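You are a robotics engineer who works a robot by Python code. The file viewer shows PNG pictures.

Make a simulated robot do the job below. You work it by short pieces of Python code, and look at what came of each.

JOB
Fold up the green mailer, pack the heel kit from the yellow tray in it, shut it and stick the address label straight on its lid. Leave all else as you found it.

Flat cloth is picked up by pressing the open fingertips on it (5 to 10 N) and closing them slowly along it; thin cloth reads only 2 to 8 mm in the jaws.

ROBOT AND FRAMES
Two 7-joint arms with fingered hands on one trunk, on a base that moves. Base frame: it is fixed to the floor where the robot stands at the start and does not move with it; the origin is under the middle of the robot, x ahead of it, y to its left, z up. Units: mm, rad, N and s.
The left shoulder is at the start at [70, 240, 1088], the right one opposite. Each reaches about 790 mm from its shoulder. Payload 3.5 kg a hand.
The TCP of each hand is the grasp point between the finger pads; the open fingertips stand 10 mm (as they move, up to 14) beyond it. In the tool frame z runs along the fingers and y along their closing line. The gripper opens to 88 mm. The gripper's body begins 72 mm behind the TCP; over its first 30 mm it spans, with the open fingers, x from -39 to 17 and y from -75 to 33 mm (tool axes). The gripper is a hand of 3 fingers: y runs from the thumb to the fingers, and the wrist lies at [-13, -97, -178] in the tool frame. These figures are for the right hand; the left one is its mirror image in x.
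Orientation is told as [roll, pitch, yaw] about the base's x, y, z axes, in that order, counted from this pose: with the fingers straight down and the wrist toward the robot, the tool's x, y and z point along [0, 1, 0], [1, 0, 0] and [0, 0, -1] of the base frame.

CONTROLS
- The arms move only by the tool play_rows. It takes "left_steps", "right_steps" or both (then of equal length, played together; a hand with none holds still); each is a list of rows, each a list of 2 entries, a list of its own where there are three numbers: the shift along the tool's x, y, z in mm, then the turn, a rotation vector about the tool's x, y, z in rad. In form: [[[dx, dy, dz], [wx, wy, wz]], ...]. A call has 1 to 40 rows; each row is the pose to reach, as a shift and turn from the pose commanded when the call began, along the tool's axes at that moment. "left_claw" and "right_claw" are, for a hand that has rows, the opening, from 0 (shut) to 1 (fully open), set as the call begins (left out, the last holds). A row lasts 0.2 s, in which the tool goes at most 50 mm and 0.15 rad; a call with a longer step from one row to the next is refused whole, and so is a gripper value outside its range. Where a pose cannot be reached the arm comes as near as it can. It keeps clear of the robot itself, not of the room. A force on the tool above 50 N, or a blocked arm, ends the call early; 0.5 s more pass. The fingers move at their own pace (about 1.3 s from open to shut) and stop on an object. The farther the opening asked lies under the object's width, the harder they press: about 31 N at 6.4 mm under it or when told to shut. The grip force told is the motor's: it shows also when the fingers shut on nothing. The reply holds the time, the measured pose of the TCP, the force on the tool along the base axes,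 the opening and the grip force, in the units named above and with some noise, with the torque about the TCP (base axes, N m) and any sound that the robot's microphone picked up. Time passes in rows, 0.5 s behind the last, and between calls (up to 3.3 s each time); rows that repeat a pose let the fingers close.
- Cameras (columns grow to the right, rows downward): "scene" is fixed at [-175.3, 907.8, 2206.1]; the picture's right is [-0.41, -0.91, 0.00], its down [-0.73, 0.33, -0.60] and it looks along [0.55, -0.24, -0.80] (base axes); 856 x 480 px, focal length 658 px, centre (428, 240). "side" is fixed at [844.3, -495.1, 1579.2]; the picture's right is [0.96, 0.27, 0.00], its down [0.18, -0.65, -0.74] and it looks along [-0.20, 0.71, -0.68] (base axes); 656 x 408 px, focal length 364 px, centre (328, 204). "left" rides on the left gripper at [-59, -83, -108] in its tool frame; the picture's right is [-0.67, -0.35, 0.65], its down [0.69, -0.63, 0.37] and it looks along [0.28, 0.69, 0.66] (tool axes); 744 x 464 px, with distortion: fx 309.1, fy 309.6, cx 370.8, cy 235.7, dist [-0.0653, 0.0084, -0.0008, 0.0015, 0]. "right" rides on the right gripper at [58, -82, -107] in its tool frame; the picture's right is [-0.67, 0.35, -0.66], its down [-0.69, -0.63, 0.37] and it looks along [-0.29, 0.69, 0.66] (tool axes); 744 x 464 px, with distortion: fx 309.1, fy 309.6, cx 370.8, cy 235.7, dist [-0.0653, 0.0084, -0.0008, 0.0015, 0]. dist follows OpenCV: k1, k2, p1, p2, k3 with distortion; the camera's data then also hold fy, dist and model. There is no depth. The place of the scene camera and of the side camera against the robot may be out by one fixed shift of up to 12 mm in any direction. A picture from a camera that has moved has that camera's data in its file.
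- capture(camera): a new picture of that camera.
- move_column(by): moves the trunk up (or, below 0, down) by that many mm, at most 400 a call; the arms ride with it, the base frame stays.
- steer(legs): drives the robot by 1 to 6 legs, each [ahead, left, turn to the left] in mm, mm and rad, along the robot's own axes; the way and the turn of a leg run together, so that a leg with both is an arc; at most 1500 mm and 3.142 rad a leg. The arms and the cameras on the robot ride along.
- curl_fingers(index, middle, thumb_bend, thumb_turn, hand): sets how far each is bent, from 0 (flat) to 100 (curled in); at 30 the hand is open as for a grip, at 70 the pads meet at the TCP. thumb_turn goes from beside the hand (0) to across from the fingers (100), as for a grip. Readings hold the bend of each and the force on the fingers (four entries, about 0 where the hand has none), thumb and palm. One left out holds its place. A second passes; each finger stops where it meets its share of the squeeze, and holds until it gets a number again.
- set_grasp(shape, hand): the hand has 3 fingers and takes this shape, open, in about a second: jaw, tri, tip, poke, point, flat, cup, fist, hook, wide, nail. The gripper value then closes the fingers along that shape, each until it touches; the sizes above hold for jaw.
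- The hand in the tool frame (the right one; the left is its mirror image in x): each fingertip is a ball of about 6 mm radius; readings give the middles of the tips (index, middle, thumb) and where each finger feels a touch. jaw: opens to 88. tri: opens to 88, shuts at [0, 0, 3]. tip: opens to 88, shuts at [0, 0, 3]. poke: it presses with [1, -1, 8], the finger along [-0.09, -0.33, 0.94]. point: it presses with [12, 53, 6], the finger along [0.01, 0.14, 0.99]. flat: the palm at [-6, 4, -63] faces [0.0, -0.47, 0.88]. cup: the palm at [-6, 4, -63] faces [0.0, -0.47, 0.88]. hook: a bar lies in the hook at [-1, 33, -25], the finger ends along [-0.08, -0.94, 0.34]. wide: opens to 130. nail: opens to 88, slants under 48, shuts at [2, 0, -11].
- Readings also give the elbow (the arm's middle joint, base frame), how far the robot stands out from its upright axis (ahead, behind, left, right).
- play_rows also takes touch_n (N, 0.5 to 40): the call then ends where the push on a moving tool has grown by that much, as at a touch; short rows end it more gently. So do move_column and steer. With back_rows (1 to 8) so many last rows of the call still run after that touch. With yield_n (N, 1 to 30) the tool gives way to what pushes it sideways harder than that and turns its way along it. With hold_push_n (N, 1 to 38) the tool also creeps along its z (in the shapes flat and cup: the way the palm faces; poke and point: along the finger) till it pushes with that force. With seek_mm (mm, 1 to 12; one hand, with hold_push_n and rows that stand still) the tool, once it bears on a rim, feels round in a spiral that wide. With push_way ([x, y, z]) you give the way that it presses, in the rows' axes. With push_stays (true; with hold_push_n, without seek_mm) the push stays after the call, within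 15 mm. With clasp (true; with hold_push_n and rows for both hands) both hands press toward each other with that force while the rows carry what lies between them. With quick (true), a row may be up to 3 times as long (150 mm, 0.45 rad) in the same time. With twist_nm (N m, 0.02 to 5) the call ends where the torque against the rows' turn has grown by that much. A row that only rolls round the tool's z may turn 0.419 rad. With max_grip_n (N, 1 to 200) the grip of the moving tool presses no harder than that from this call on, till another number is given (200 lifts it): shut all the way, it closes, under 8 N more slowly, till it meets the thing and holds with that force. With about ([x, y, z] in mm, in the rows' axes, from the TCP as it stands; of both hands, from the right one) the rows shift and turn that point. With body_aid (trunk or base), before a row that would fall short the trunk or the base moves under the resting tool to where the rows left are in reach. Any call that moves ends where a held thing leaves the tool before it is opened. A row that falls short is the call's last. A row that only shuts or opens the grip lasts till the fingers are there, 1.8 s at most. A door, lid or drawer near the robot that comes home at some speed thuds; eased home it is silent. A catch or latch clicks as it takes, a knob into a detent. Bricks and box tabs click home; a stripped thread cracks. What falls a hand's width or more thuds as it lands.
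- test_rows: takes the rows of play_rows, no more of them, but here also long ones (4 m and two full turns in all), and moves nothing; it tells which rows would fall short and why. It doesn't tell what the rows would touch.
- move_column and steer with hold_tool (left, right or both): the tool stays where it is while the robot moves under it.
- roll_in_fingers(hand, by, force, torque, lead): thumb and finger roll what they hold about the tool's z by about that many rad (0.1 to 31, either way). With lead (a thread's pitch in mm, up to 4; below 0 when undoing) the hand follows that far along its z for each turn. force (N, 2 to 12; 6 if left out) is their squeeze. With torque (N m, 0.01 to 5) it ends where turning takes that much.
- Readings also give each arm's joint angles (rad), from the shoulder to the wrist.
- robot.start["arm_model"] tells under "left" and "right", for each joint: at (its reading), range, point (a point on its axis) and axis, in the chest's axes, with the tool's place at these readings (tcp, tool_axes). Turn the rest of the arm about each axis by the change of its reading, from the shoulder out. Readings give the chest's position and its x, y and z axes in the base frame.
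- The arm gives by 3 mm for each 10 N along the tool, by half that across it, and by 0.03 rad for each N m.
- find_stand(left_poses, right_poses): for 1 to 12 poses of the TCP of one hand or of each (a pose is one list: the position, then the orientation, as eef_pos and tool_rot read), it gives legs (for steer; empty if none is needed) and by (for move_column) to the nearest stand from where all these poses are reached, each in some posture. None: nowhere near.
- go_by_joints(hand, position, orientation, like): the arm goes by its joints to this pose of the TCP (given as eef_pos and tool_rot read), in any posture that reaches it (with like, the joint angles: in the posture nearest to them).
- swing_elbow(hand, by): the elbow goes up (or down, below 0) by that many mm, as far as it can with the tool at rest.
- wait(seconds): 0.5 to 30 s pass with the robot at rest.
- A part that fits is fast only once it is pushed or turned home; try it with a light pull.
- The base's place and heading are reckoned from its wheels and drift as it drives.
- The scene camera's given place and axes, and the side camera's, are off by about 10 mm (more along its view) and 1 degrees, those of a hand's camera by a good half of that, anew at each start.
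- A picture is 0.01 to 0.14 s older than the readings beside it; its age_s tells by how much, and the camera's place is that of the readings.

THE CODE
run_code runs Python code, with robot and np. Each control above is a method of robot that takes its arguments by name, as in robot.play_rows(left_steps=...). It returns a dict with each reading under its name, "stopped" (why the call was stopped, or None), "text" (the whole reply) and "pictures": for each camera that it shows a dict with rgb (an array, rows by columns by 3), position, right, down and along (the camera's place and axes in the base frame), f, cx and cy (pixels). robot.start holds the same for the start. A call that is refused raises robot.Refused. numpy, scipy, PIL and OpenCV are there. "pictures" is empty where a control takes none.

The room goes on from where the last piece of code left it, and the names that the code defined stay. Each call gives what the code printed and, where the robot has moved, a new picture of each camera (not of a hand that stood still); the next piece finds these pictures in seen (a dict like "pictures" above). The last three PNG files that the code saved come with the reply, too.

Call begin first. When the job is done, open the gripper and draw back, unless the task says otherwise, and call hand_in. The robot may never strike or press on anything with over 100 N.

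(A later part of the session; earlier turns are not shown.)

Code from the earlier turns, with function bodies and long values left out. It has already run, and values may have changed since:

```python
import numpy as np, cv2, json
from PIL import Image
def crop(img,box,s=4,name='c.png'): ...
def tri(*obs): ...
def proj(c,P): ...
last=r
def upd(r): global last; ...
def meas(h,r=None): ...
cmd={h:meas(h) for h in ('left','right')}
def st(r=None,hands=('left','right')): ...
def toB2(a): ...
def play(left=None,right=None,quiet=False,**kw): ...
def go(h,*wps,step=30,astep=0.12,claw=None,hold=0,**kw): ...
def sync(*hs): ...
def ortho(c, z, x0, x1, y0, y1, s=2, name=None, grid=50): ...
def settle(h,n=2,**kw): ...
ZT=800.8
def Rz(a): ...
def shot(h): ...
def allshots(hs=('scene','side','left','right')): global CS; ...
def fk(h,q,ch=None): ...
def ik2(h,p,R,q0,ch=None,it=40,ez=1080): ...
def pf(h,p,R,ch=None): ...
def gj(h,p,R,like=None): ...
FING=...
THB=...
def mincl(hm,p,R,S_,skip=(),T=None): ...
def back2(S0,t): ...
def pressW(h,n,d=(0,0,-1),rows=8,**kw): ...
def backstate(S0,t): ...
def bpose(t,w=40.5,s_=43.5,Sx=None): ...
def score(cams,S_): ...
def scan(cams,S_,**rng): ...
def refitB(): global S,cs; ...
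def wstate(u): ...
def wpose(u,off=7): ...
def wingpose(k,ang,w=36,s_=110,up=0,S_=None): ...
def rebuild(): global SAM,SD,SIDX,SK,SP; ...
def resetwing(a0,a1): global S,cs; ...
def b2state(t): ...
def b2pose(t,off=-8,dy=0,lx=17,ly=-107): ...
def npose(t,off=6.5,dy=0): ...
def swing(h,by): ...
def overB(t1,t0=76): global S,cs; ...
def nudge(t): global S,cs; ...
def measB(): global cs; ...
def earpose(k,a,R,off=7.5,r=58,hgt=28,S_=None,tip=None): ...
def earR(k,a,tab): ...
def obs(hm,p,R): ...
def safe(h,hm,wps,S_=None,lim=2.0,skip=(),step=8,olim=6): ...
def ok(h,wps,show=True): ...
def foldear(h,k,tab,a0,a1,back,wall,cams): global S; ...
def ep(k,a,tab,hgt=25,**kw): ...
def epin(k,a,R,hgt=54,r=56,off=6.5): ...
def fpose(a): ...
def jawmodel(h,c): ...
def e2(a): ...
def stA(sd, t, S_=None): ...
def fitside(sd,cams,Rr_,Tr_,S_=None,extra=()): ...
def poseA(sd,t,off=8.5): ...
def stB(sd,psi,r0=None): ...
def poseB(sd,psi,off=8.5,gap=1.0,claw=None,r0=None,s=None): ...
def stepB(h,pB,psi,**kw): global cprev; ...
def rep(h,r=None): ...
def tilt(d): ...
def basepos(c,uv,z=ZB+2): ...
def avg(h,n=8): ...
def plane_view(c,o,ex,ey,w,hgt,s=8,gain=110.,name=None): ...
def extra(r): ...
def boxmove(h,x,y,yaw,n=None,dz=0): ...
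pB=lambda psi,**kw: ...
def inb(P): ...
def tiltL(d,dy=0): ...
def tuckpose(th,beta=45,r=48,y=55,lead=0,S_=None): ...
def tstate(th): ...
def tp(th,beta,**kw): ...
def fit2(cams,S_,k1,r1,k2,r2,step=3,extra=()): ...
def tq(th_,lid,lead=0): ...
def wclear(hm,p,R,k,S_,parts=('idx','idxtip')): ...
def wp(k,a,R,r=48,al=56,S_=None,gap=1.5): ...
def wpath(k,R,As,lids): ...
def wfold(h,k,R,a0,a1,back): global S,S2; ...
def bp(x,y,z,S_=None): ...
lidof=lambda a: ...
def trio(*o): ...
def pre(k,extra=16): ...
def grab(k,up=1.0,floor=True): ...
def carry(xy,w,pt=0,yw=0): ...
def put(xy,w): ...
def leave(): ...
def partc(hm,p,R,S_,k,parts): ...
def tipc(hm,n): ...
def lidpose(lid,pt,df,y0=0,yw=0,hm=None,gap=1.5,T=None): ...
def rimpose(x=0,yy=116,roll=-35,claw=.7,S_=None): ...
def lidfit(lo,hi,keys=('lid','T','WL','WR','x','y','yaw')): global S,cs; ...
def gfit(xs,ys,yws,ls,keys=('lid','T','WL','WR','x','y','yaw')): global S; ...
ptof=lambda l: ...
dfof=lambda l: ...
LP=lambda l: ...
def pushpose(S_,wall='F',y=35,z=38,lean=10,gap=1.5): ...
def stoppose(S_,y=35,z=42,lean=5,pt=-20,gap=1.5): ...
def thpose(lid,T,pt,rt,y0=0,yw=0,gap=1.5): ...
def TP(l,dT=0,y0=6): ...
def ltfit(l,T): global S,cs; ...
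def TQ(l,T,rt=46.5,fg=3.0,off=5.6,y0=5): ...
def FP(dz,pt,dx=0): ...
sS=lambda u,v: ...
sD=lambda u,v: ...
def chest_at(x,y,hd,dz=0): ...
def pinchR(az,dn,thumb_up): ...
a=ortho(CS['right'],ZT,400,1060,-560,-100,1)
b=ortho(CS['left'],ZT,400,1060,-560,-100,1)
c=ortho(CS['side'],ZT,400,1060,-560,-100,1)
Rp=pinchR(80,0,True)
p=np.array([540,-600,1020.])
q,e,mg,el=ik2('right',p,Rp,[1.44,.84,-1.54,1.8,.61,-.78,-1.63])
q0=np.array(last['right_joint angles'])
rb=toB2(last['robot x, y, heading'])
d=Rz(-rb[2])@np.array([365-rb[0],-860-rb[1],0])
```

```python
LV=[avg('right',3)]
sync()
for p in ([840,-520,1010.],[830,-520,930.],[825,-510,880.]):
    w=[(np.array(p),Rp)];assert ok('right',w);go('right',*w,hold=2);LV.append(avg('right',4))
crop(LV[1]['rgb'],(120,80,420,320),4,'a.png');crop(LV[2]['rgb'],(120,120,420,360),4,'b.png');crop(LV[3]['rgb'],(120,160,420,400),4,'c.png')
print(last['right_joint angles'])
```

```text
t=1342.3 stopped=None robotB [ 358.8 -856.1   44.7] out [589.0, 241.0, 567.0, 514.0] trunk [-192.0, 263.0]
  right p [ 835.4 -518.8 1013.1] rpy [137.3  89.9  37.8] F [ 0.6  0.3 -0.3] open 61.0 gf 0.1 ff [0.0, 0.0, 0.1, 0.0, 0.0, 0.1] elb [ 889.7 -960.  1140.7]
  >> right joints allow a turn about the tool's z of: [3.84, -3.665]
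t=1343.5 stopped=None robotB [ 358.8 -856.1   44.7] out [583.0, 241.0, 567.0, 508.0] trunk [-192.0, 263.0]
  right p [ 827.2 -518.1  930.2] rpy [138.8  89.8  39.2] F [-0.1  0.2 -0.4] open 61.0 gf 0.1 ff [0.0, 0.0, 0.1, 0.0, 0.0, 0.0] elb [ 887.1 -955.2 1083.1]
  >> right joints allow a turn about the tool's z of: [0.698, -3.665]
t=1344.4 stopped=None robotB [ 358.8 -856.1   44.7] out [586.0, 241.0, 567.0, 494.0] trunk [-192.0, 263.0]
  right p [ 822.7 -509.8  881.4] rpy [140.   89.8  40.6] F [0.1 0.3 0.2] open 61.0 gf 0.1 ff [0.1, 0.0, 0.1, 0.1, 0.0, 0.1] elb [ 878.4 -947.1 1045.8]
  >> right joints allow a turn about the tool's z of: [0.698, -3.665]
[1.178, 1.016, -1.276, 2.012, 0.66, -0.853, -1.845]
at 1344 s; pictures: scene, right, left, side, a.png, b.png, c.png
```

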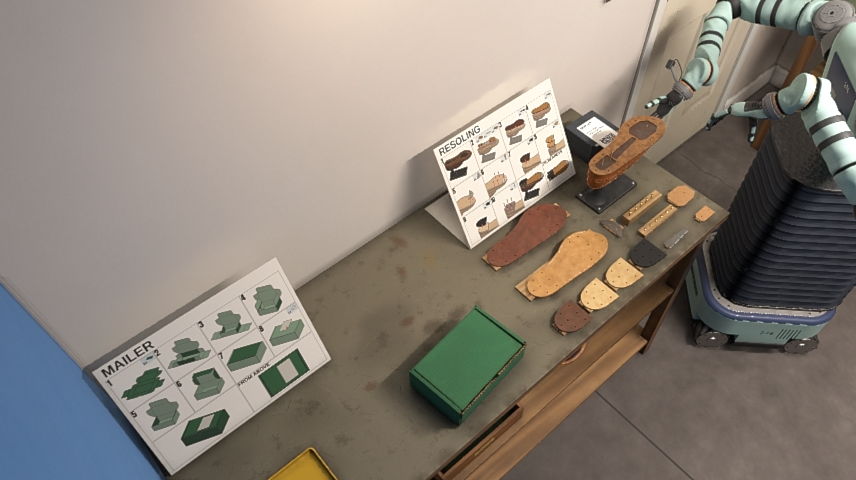

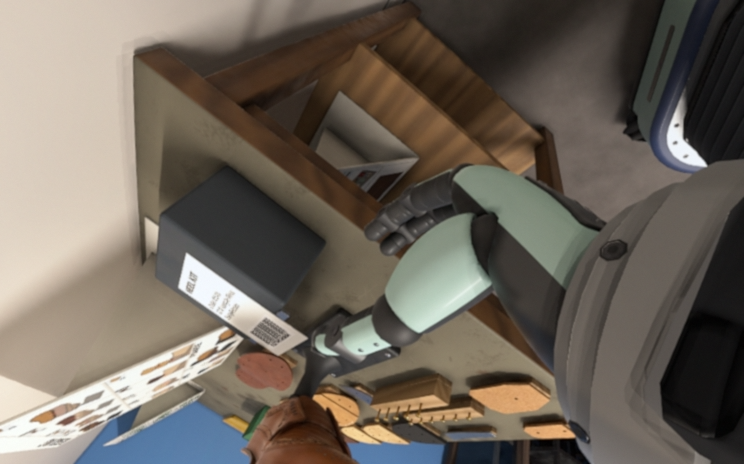

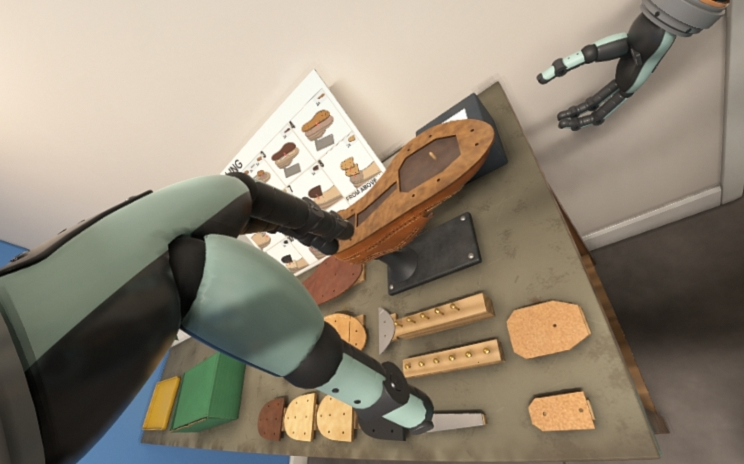

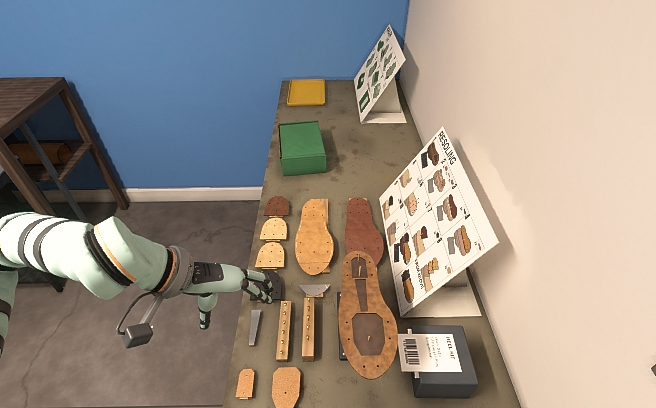

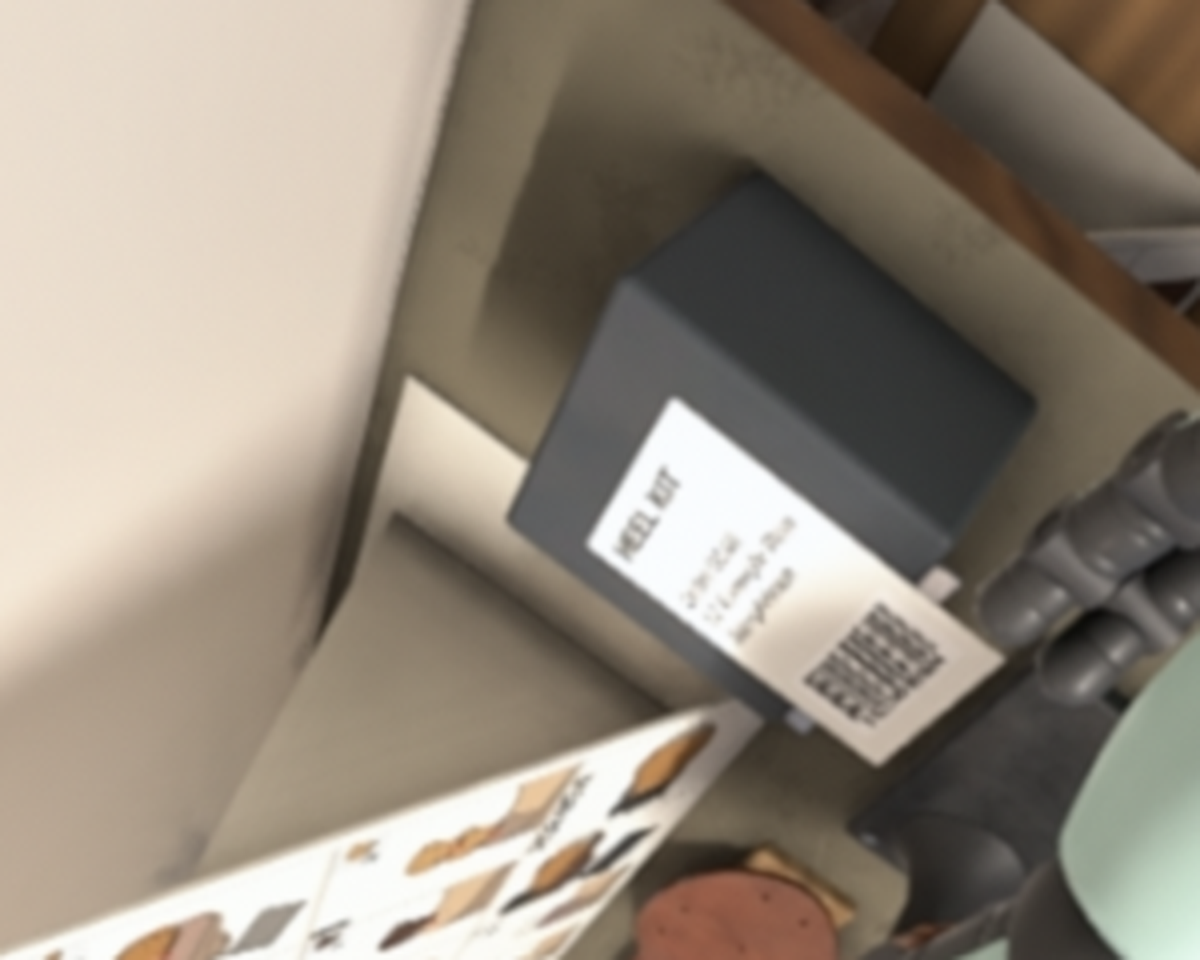

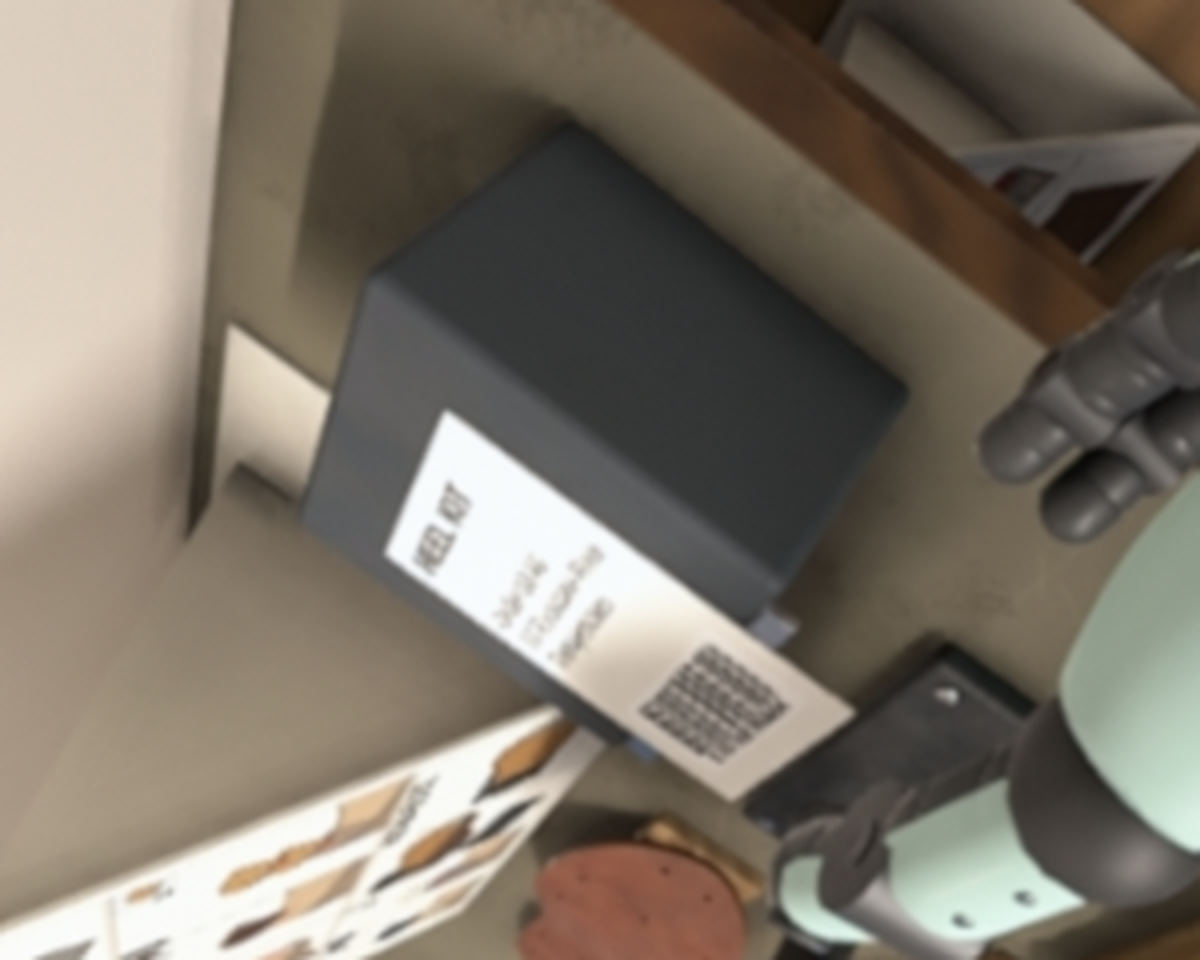

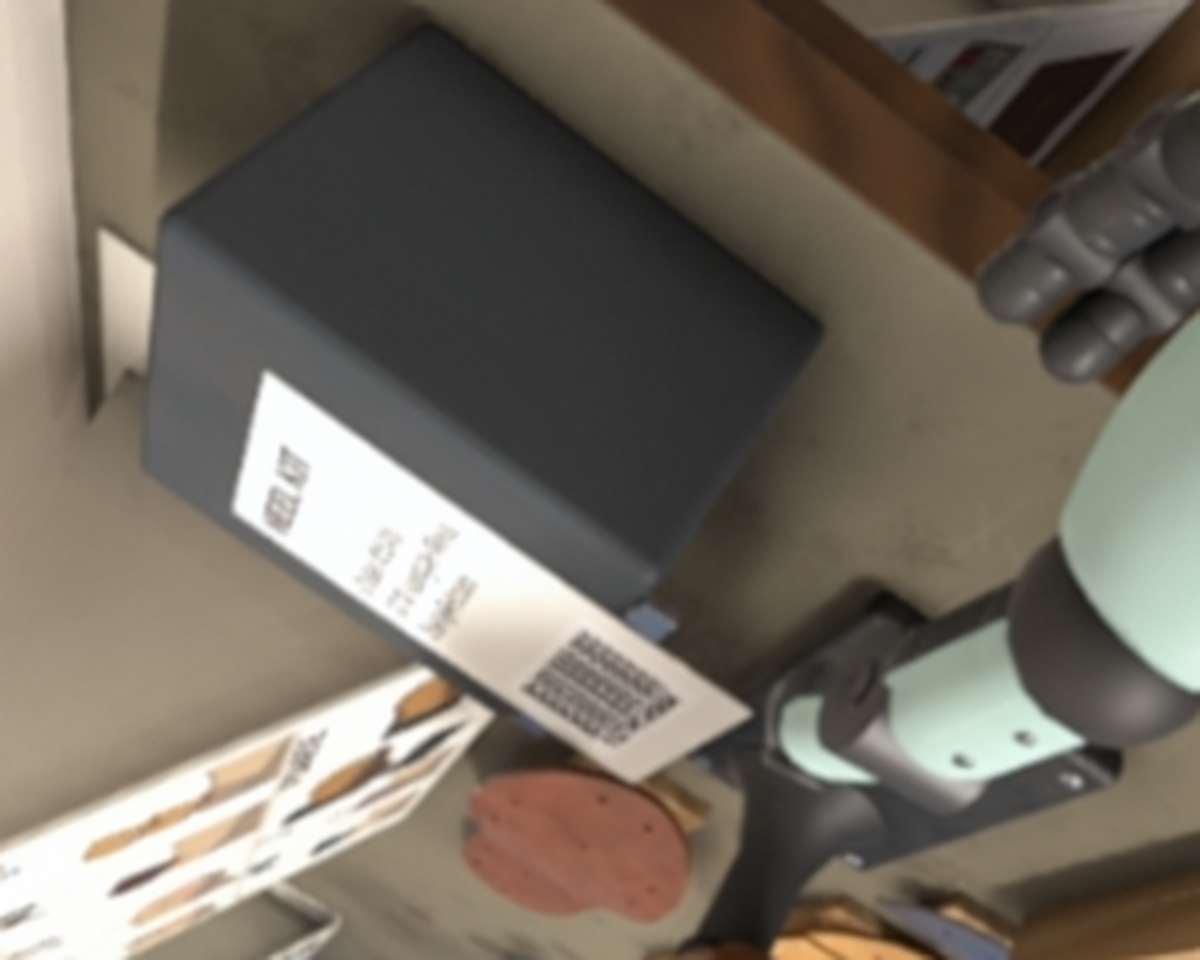

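```python
print(FING,THB)
def cp_(box,s,u,v): return (box[0]+(u+.5)/s-.5,box[1]+(v+.5)/s-.5)
bx=[(120,80),(120,120),(120,160)]
F_={'FR':[(676,397),(447,410),(266,371)],'FL':[(586,545),(384,554),(232,511)],'NR':[(1004,659),(855,711),(754,712)],'NL':[(877,767),(730,800),(634,783)],
 'barN':[(962,582),(799,625),(679,623)],'barF':[(939,565),(774,606),(650,601)],'dTN':[(950,543),(782,582),(655,577)],'dBN':[(1037,402),(909,388),(824,327)],'dTF':[(628,277),(371,275),(165,215)]}
for k,v in F_.items():
    print(k,tri(*[(LV[i+1],)+cp_(bx[i],4,*v[i]) for i in range(3)]))
```

```text
{'open': [(44, -30), (50, -10), (49.4, 2.2)], 'half': [(43, -28), (38, -6), (28, 3)], 'j3': [(34, -27), (28, -6), (19, 3)], 'shut': [(16, -28), (8, -7), (0, 2.5)], 'nail': [(51, -35), (42, -15), (27.5, -11)], 'curl': [(27, -24), (3, -25), (-3, -39)], 'point': [(51, -33), (57, -10), (53, 1)], 'flat': [(64, -47), (79, -31), (86, -19)], 'wide': [(61, -46), (72, -24), (71, -12)], 'hook': [(56, -38), (44, -14), (30, -10)]} {'open': [(0, -38, -43), (0, -47, -14), (0, -50, 1.5)], 'half': [(0, -37, -43), (0, -36, -13), (0, -28.5, 2.3)], 'j3': [(0, -31, -42), (0, -26, -12), (0, -19, 2.5)], 'shut': [(0, -22, -40), (0, -8, -14), (0, -6, 2)], 'nail': [(0, -38, -43), (0, -46, -15), (0, -29, -11.8)], 'poke': [(3, -39, -42), (4, -18, -21), (5, -3, -35)], 'wide': [(0, -38, -43), (0, -57, -21), (0, -71, -12)], 'point': [(6, -15, -42), (10, 10, -20), (15, 28, -21)], 'flat': [(36, 8, -62), (38, 34, -48), (33, 50, -38)]}
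FR (array([ 918.1, -399.9,  877.3]), array([0.3, 0.8, 0.5]))
FL (array([ 920.1, -321.9,  876.6]), array([0.4, 0.8, 0.7]))
NR (array([ 805.2, -396.5,  876.4]), array([0.3, 0.9, 0.7]))
NL (array([ 805.9, -318.7,  876. ]), array([0.5, 1.3, 0.9]))
barN (array([ 829. , -409.5,  875.3]), array([0.2, 0.5, 0.3]))
barF (array([ 836.1, -408.2,  874.3]), array([0.3, 0.3, 0.6]))
dTN (array([ 838.3, -416.7,  873.7]), array([0.1, 0.4, 0.3]))
dBN (array([ 838.7, -418. ,  803.7]), array([0.3, 0.7, 0.7]))
dTF (array([ 943.8, -420.2,  874.2]), array([0.5, 1.2, 0.8]))
at 1344 s; pictures: none, as the robot has not moved
```

```python
settle('right',8,right_claw=0.0,max_grip_n=12);print(last['right_fingertips'],last['right_opening'],last['right_bend'])
allshots();cshut=avg('right',3)
settle('right',5,right_claw=0.28);print(last['right_fingertips'],last['right_opening'],last['right_bend'])
a=ortho(CS['side'],960,650,850,-520,-300,3,grid=20);b=ortho(CS['left'],960,637,837,-488,-268,3,grid=20)
Image.fromarray(np.hstack([a,b])).save('a.png')
crop(cshut['rgb'],(200,180,480,464),4,'b.png')
```

```text
[[6.7, 1.9, 3.2], [-8.6, 0.4, 2.3], [-0.1, -3.1, 0.9]] 0.0 [71.0, 72.0, 72.0, 100.0]
[[4.8, 18.3, 3.6], [-9.9, 17.9, 3.2], [-0.3, -19.0, 1.3]] 24.7 [59.0, 59.0, 59.0, 100.0]
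at 1350 s; pictures: scene, right, side, a.png, b.png
```

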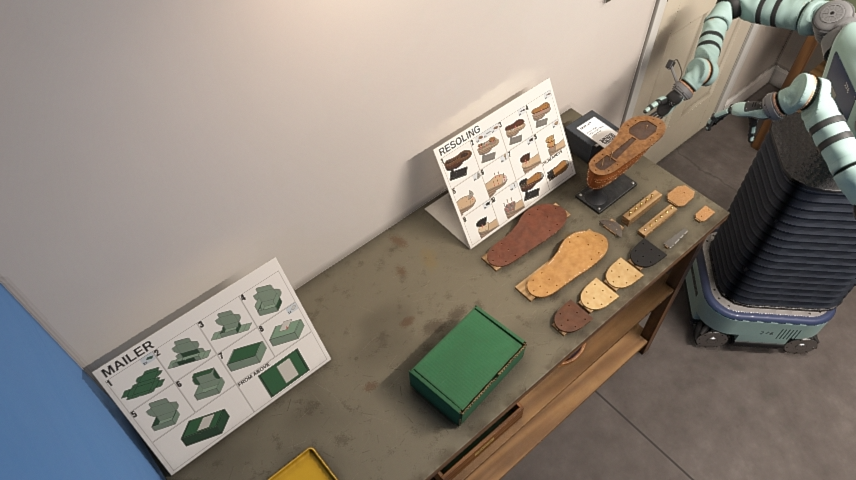

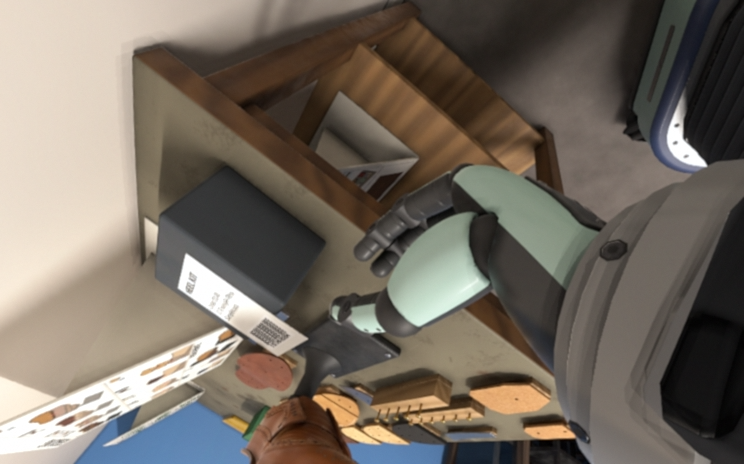

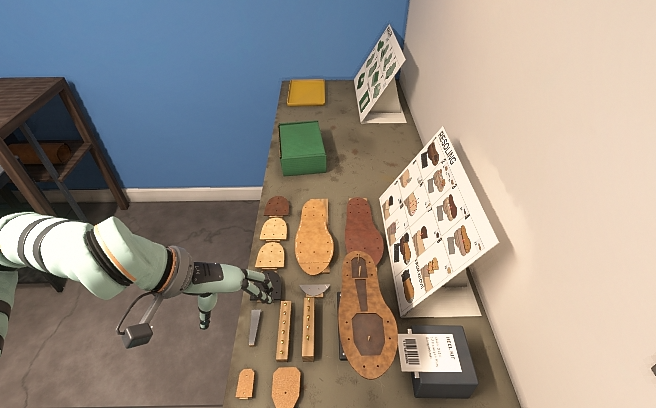

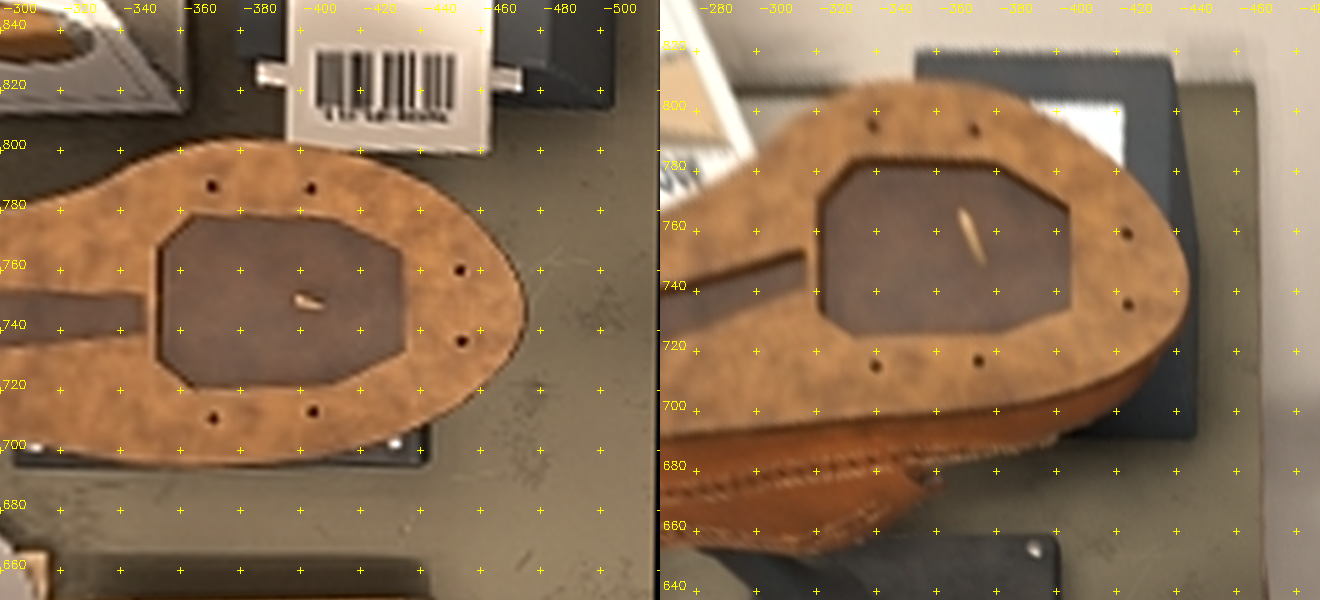

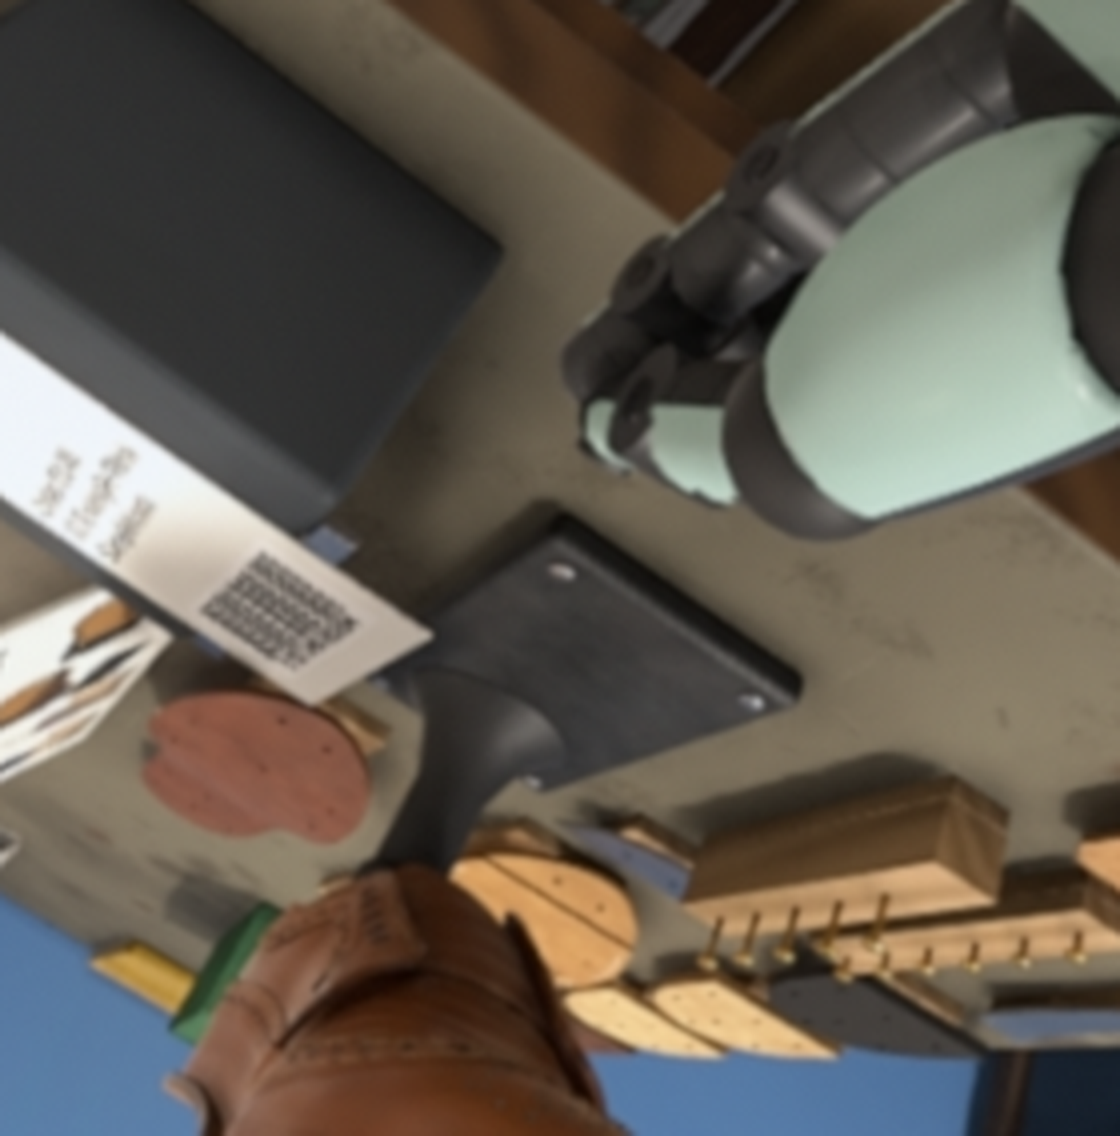

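```python
from matplotlib.path import Path as MP
```

```text
Traceback (most recent call last):
  File "code200", line 1, in <module>
    from matplotlib.path import Path as MP
ModuleNotFoundError: No module named 'matplotlib'
at 1350 s; pictures: none, as the robot has not moved
```

```python
SH=np.array([(744,-481),(758,-478),(772,-467),(787,-447),(797,-422),(801,-395),(797,-365),(785,-338),(785,-190),(700,-190),(695,-380),(698,-420),(708,-450),(722,-470)],float)+[-11,32]
def shoed(W):
    d=np.array([max(0,-cv2.pointPolygonTest(SH.astype(np.float32),(float(x),float(y)),True)) for x,y in W[:,:2]])
    dz=np.maximum(np.maximum(900-W[:,2],W[:,2]-1000),0);return np.hypot(d,dz)
def boxd(W,x,y,z):
    return np.linalg.norm(np.c_[np.maximum(np.maximum(x[0]-W[:,0],W[:,0]-x[1]),0),np.maximum(np.maximum(y[0]-W[:,1],W[:,1]-y[1]),0),np.maximum(np.maximum(z[0]-W[:,2],W[:,2]-z[1]),0)],axis=1)
def dcl(hm,p,R):
    P_,nm=hm;W=p+P_[:,:3]@R.T;o={}
    for k,d in (('shoe',shoed(W)),('disp',boxd(W,(838,946),(-420,-298),(800,875))),('bar',boxd(W,(829,838),(-410,-305),(868,876))),('bench',boxd(W,(440,1040),(-455,0),(700,812))),('card',boxd(W,(830,1030),(-246,180),(800,1075)))):
        d=d-P_[:,3];o[k]=(round(float(d.min()),1),str(nm[d.argmin()]))
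    return o
hm28=jawmodel('right',.28)
for az in (55,60,65,70,80):
    R=pinchR(az,0,True);p=np.array([816,-382,876.3])-2.5*R[:,2];print(az,dcl(hm28,p,R))
```

```text
55 {'shoe': (-6.6, 'palm'), 'disp': (12.0, 'idxtip'), 'bar': (7.4, 'idxtip'), 'bench': (24.1, 'idx'), 'card': (126.2, 'midtip')}
60 {'shoe': (0.6, 'palm'), 'disp': (11.9, 'idxtip'), 'bar': (7.2, 'idxtip'), 'bench': (24.1, 'idx'), 'card': (126.9, 'midtip')}
65 {'shoe': (8.5, 'palm'), 'disp': (11.7, 'idxtip'), 'bar': (7.1, 'idxtip'), 'bench': (24.1, 'idx'), 'card': (127.6, 'midtip')}
70 {'shoe': (15.0, 'thm'), 'disp': (11.6, 'idxtip'), 'bar': (7.1, 'idxtip'), 'bench': (24.1, 'idx'), 'card': (128.3, 'midtip')}
80 {'shoe': (21.2, 'th'), 'disp': (11.5, 'idxtip'), 'bar': (7.0, 'idxtip'), 'bench': (24.1, 'idx'), 'card': (129.9, 'midtip')}
at 1350 s; pictures: none, as the robot has not moved
```

```python
Rp=pinchR(78,0,True);Pp=np.array([816,-382,876.3])-2.5*Rp[:,2]
def goto(h,p,R,step=15,tol=.6,**kw):
    p=np.array(p,float);sync(h);r=go(h,(p,R),step=step,hold=2,quiet=True,**kw)
    for k in range(2):
        if r['stopped']: break
        pm,Rm=meas(h);e=p-pm
        if np.linalg.norm(e)<tol: break
        r=play(**{h:[(cmd[h][0]+e,R@Rm.T@cmd[h][1])]*2},quiet=True)
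    st(hands=[h]);return r
goto('right',Pp-45*Rp[:,2],Rp)
c=avg('right',4);LV.append(c)
def mark(c,P,box,s=5,name='a.png',cols=None):
    im=np.array(crop(c['rgb'],box,s,name));q=proj(c,np.array(P,float))
    for i,(u,v) in enumerate(q): cv2.drawMarker(im,(int((u+.5-box[0])*s),int((v+.5-box[1])*s)),(255,0,0),cv2.MARKER_CROSS,12,1)
    Image.fromarray(im).save(name)
LAB=np.array([(805.2,-396.5,876.4),(805.9,-318.7,876),(920.1,-321.9,876.6),(918.1,-399.9,877.3)])
mark(c,np.vstack([LAB,[[829,-409.5,875.3],[836.1,-408.2,874.3]]]),(120,180,420,400),4)
```

```text
t=1353.5 stopped=None robotB [ 358.8 -856.1   44.7] out [634.0, 241.0, 567.0, 418.0] trunk [-192.0, 263.0]
  right p [ 807.1 -427.   876.9] rpy [110.4  89.7   8.3] F [1.  0.  0.5] open 24.7 gf 0.0 ff [0.0, 0.0, 0.0, 0.0, 0.0, 0.0] elb [ 858.8 -862.  1027.7]
  >> right joints allow a turn about the tool's z of: [0.698, -3.665]
at 1354 s; pictures: scene, right, side, a.png
```

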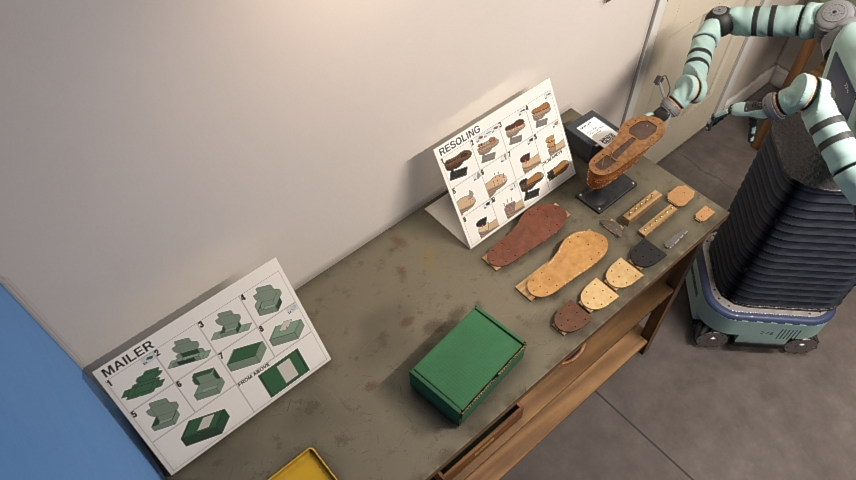

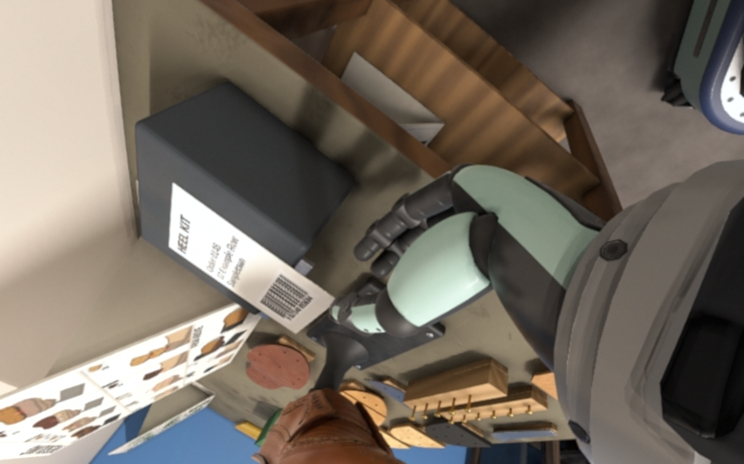

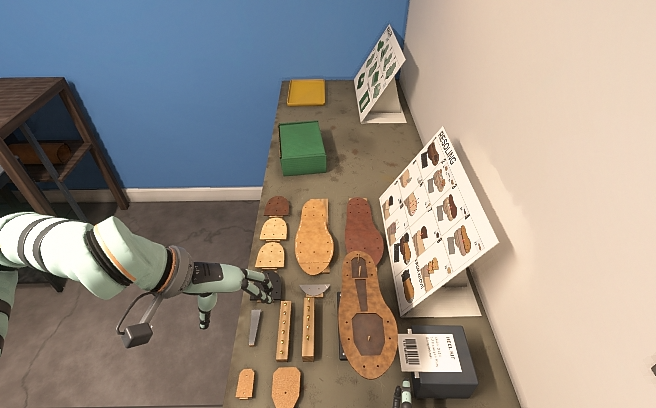

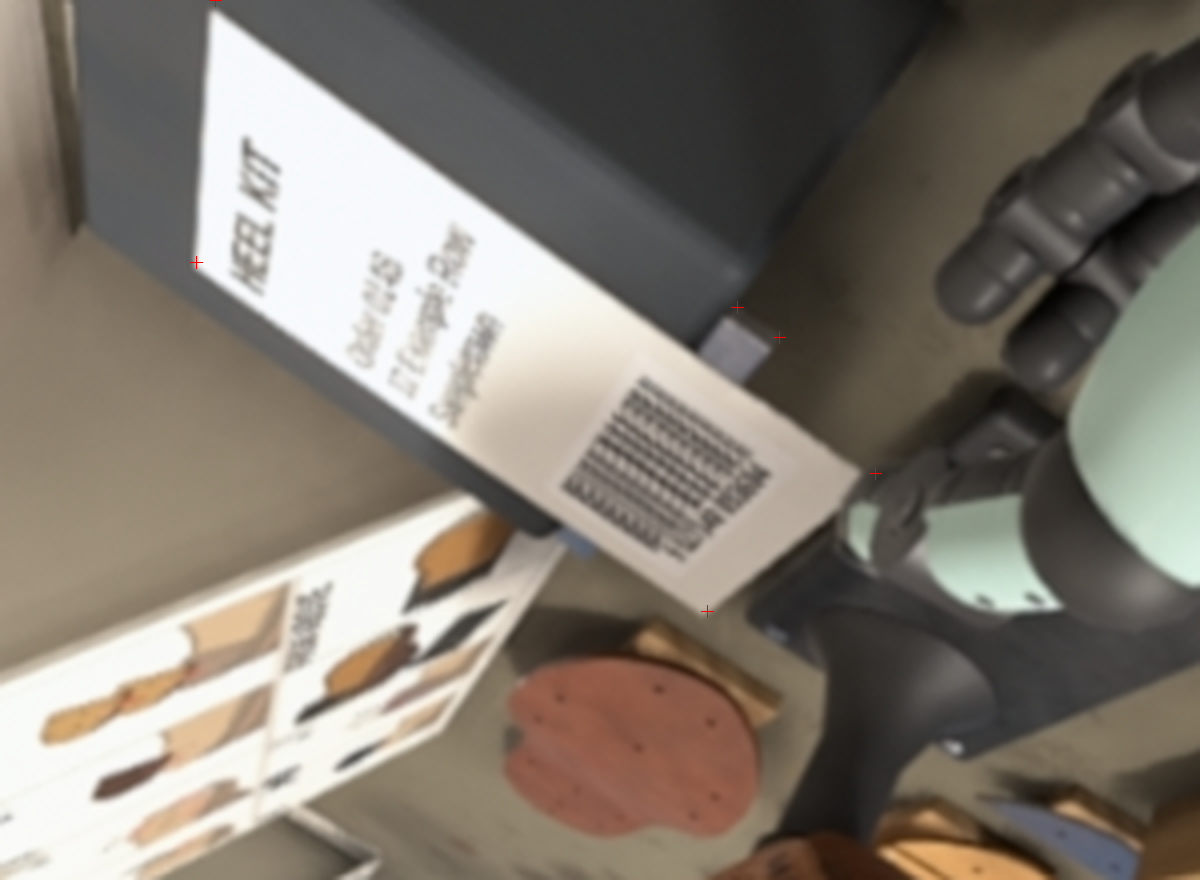

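```python
n4={'FR':(211,8),'FL':(195,267),'NR':(866,473),'NL':(705,617),'barN':(771,348),'barF':(729,315)}
T_={}
for k,v in n4.items():
    T_[k],e=tri(*([(LV[i+1],)+cp_(bx[i],4,*F_[k][i]) for i in range(3)]+[(LV[4],)+cp_((120,180),4,*v)]*2));print(k,T_[k],e)
print(np.linalg.norm(T_['NR']-T_['NL']),np.linalg.norm(T_['NR']-T_['FR']))
Pp=np.array([T_['NR'][0]+11.5,T_['NR'][1]+15,T_['NR'][2]])-2.5*Rp[:,2];print(Pp,dcl(hm28,Pp,Rp))
sync();r=go('right',(Pp,Rp),step=5,touch_n=2.5)
if not r['stopped']: goto('right',Pp,Rp,step=3)
c=avg('right',4);crop(c['rgb'],(170,140,470,380),4,'a.png');crop(shot('side')['rgb'],(370,310,490,408),8,'b.png')
```

```text
FR [ 918.1 -399.4  877.6] [0.8 0.5 0.9 0.7 0.7]
FL [ 920.  -321.7  876.9] [0.7 0.7 0.8 0.5 0.5]
NR [ 805.8 -397.1  877.1] [0.6 0.4 1.4 0.8 0.8]
NL [ 805.9 -319.8  877. ] [0.5 1.2 1.2 0.7 0.7]
barN [ 829.  -409.3  876. ] [0.8 0.7 0.9 1.1 1.1]
barF [ 836.2 -408.3  875.1] [0.7 0.5 1.  0.9 0.9]
77.31922305261278 112.27315155063724
[ 816.8 -384.5  877.1] {'shoe': (22.0, 'th'), 'disp': (10.2, 'idxtip'), 'bar': (5.5, 'idxtip'), 'bench': (24.9, 'idx'), 'card': (129.5, 'midtip')}
t=1355.7 stopped=None robotB [ 358.8 -856.1   44.7] out [671.0, 241.0, 568.0, 386.0] trunk [-192.0, 263.0]
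  right p [ 818.3 -385.8  876.6] rpy [-140.8   89.7  117.2] F [-0.  -0.4 -0.2] open 24.7 gf 0.0 ff [0.1, 0.0, 0.0, 0.1, 0.0, 0.0] elb [ 847.8 -831.1 1032.7]
  >> right joints allow a turn about the tool's z of: [0.524, -3.665]
t=1357.5 stopped=None robotB [ 358.8 -856.1   44.7] out [671.0, 241.0, 568.0, 386.0] trunk [-192.0, 263.0]
  right p [ 817.  -384.6  876.8] rpy [-119.9   89.9  138.1] F [-0.7 -0.2 -0.8] open 24.7 gf 0.0 ff [0.0, 0.0, 0.1, 0.1, 0.1, 0.0] elb [ 844.4 -828.9 1037.6]
  >> right joints allow a turn about the tool's z of: [0.524, -3.665]
at 1357 s; pictures: scene, right, side, a.png, b.png
```

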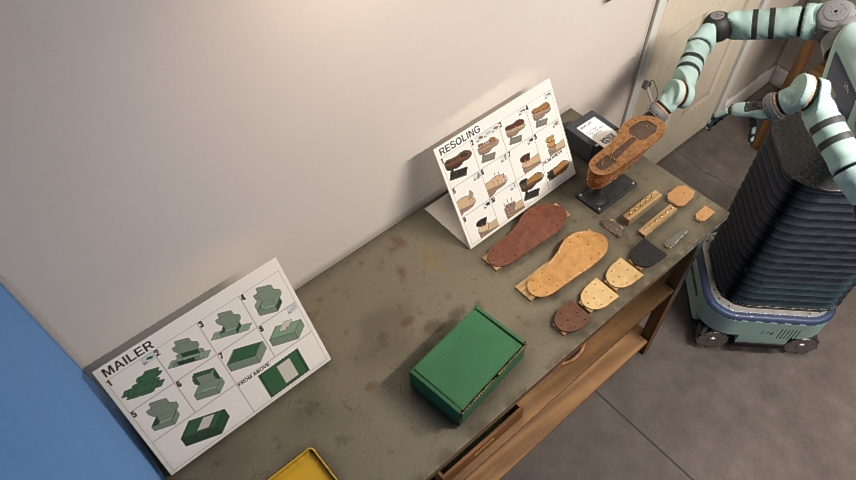

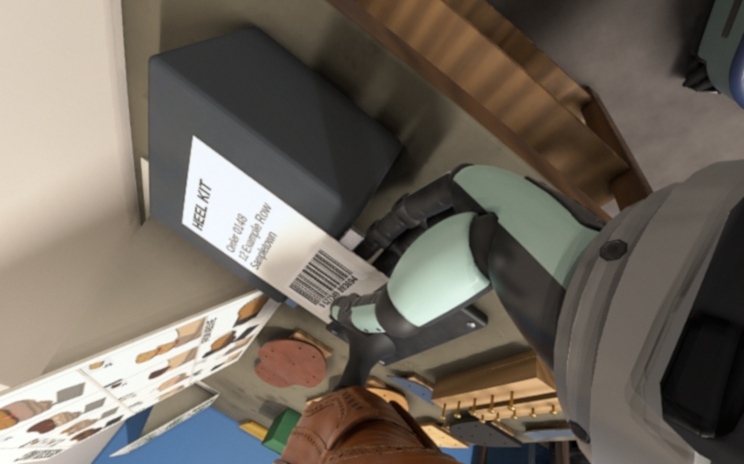

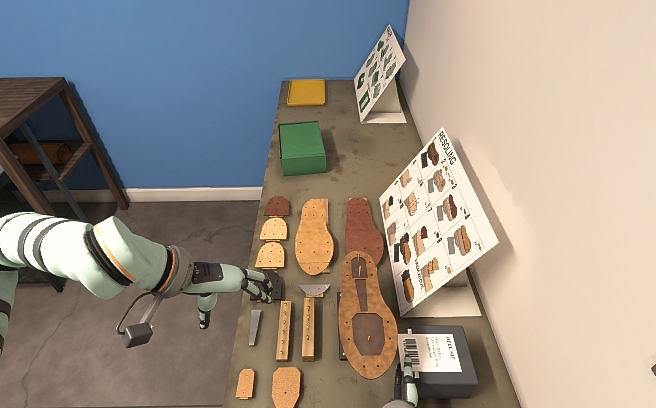

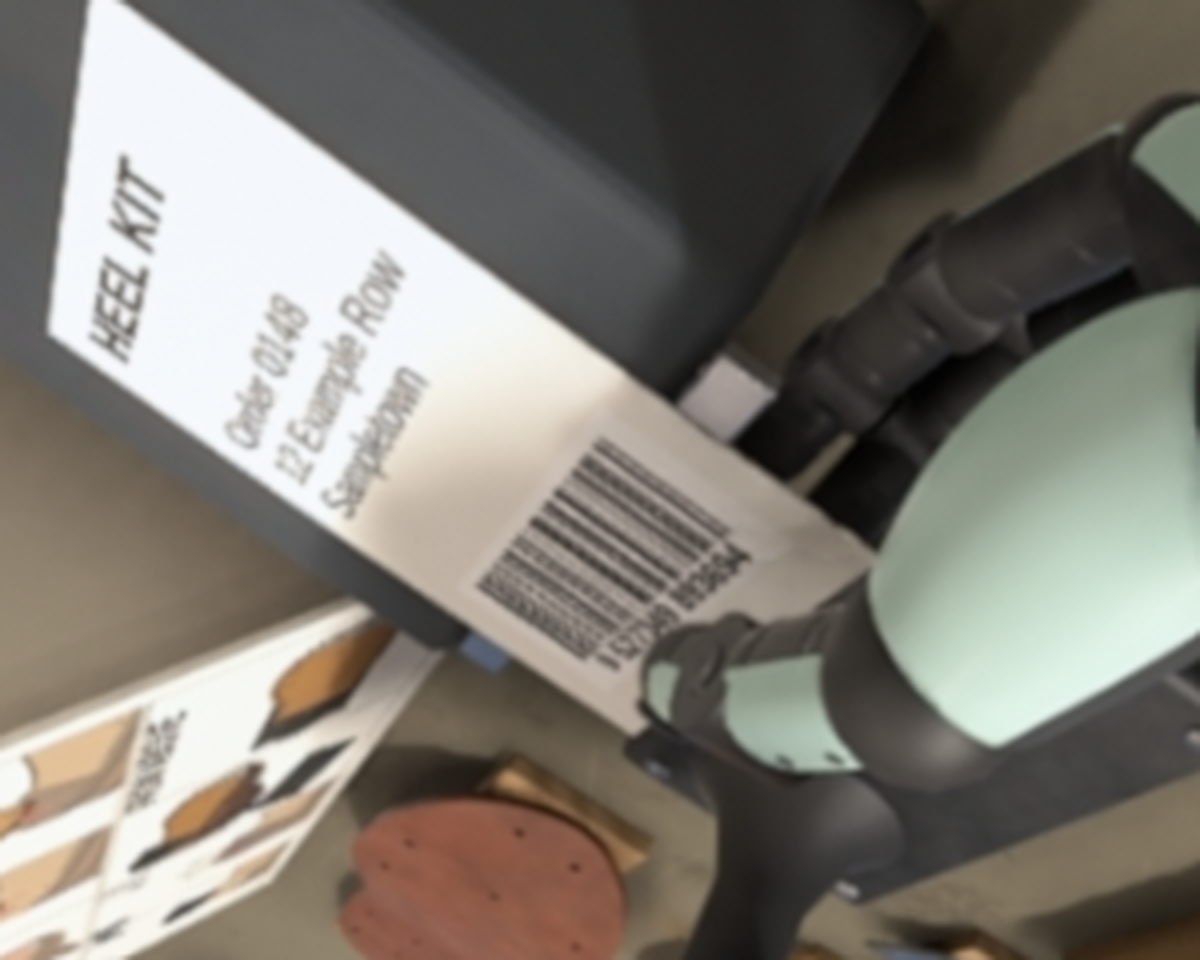

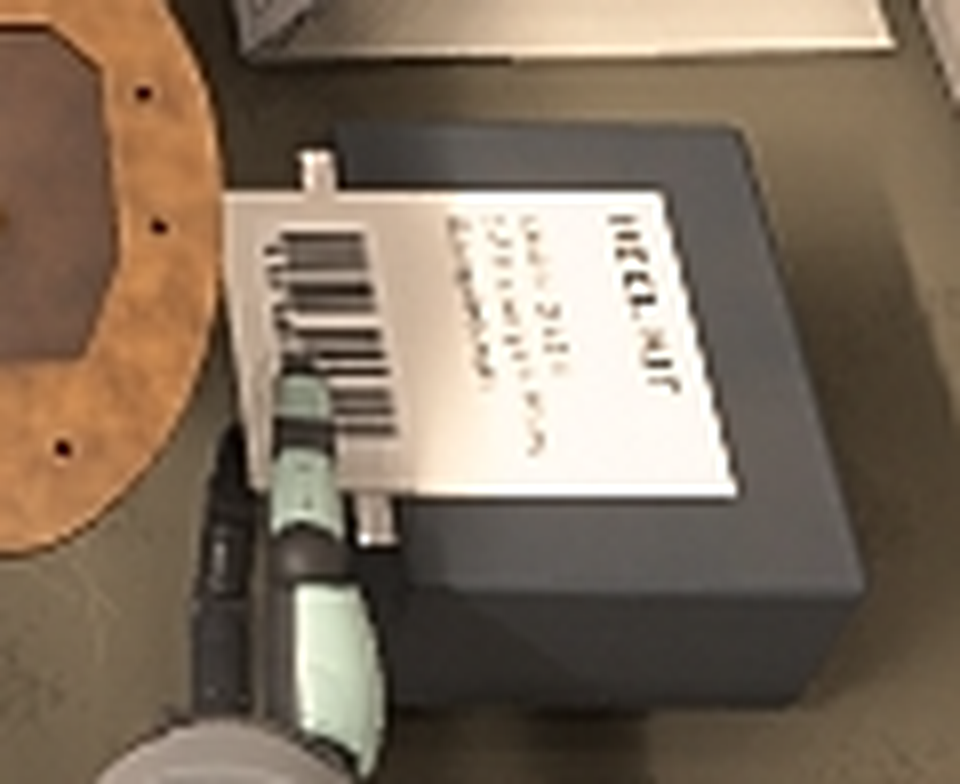

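```python
settle('right',4,right_claw=0.12,max_grip_n=10);st(hands=['right']);print(last['right_fingertips'])
settle('right',8,right_claw=0.0,max_grip_n=10);st(hands=['right']);print(last['right_fingertips'],last['right_bend'])
print([l for l in last['text'].split('\n') if 'touch' in l or 'feel' in l])
c=avg('right',4);crop(c['rgb'],(170,140,470,380),4,'a.png');crop(shot('side')['rgb'],(370,310,490,408),8,'b.png')
```

```text
t=1359.2 stopped=None robotB [ 358.8 -856.1   44.7] out [672.0, 241.0, 568.0, 386.0] trunk [-192.0, 263.0]
  right p [ 817.  -384.6  876.8] rpy [-121.8   89.8  136.1] F [ 0.3 -0.1  0.4] open 8.4 gf 0.0 ff [0.0, 0.1, 0.0, 0.1, 0.1, 0.0] elb [ 844.4 -828.9 1037.6]
  >> right joints allow a turn about the tool's z of: [0.524, -3.665]
[[5.0, 12.0, 3.9], [-9.6, 10.7, 4.7], [-0.4, -12.2, 3.1]]
t=1361.2 stopped=None robotB [ 358.8 -856.1   44.7] out [670.0, 241.0, 568.0, 386.0] trunk [-192.0, 263.0]
  right p [ 817.  -384.6  876.8] rpy [-121.4   89.8  136.5] F [ 0.3 -0.2  0.7] open 0.0 gf 9.7 ff [6.5, 2.6, 0.0, 0.1, 9.2, 0.1] elb [ 844.4 -828.9 1037.6]
  >> right joints allow a turn about the tool's z of: [0.524, -3.665]
[[2.7, 3.6, 3.9], [-9.7, 4.0, 3.3], [-1.4, -5.5, 2.0]] [70.0, 71.0, 70.0, 100.0]
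['right_touch: [[3.8, 0.0, 3.2], [-10.0, -1.0, 2.1], [0.5, -1.5, 2.7]]']
at 1361 s; pictures: scene, right, side, a.png, b.png
```

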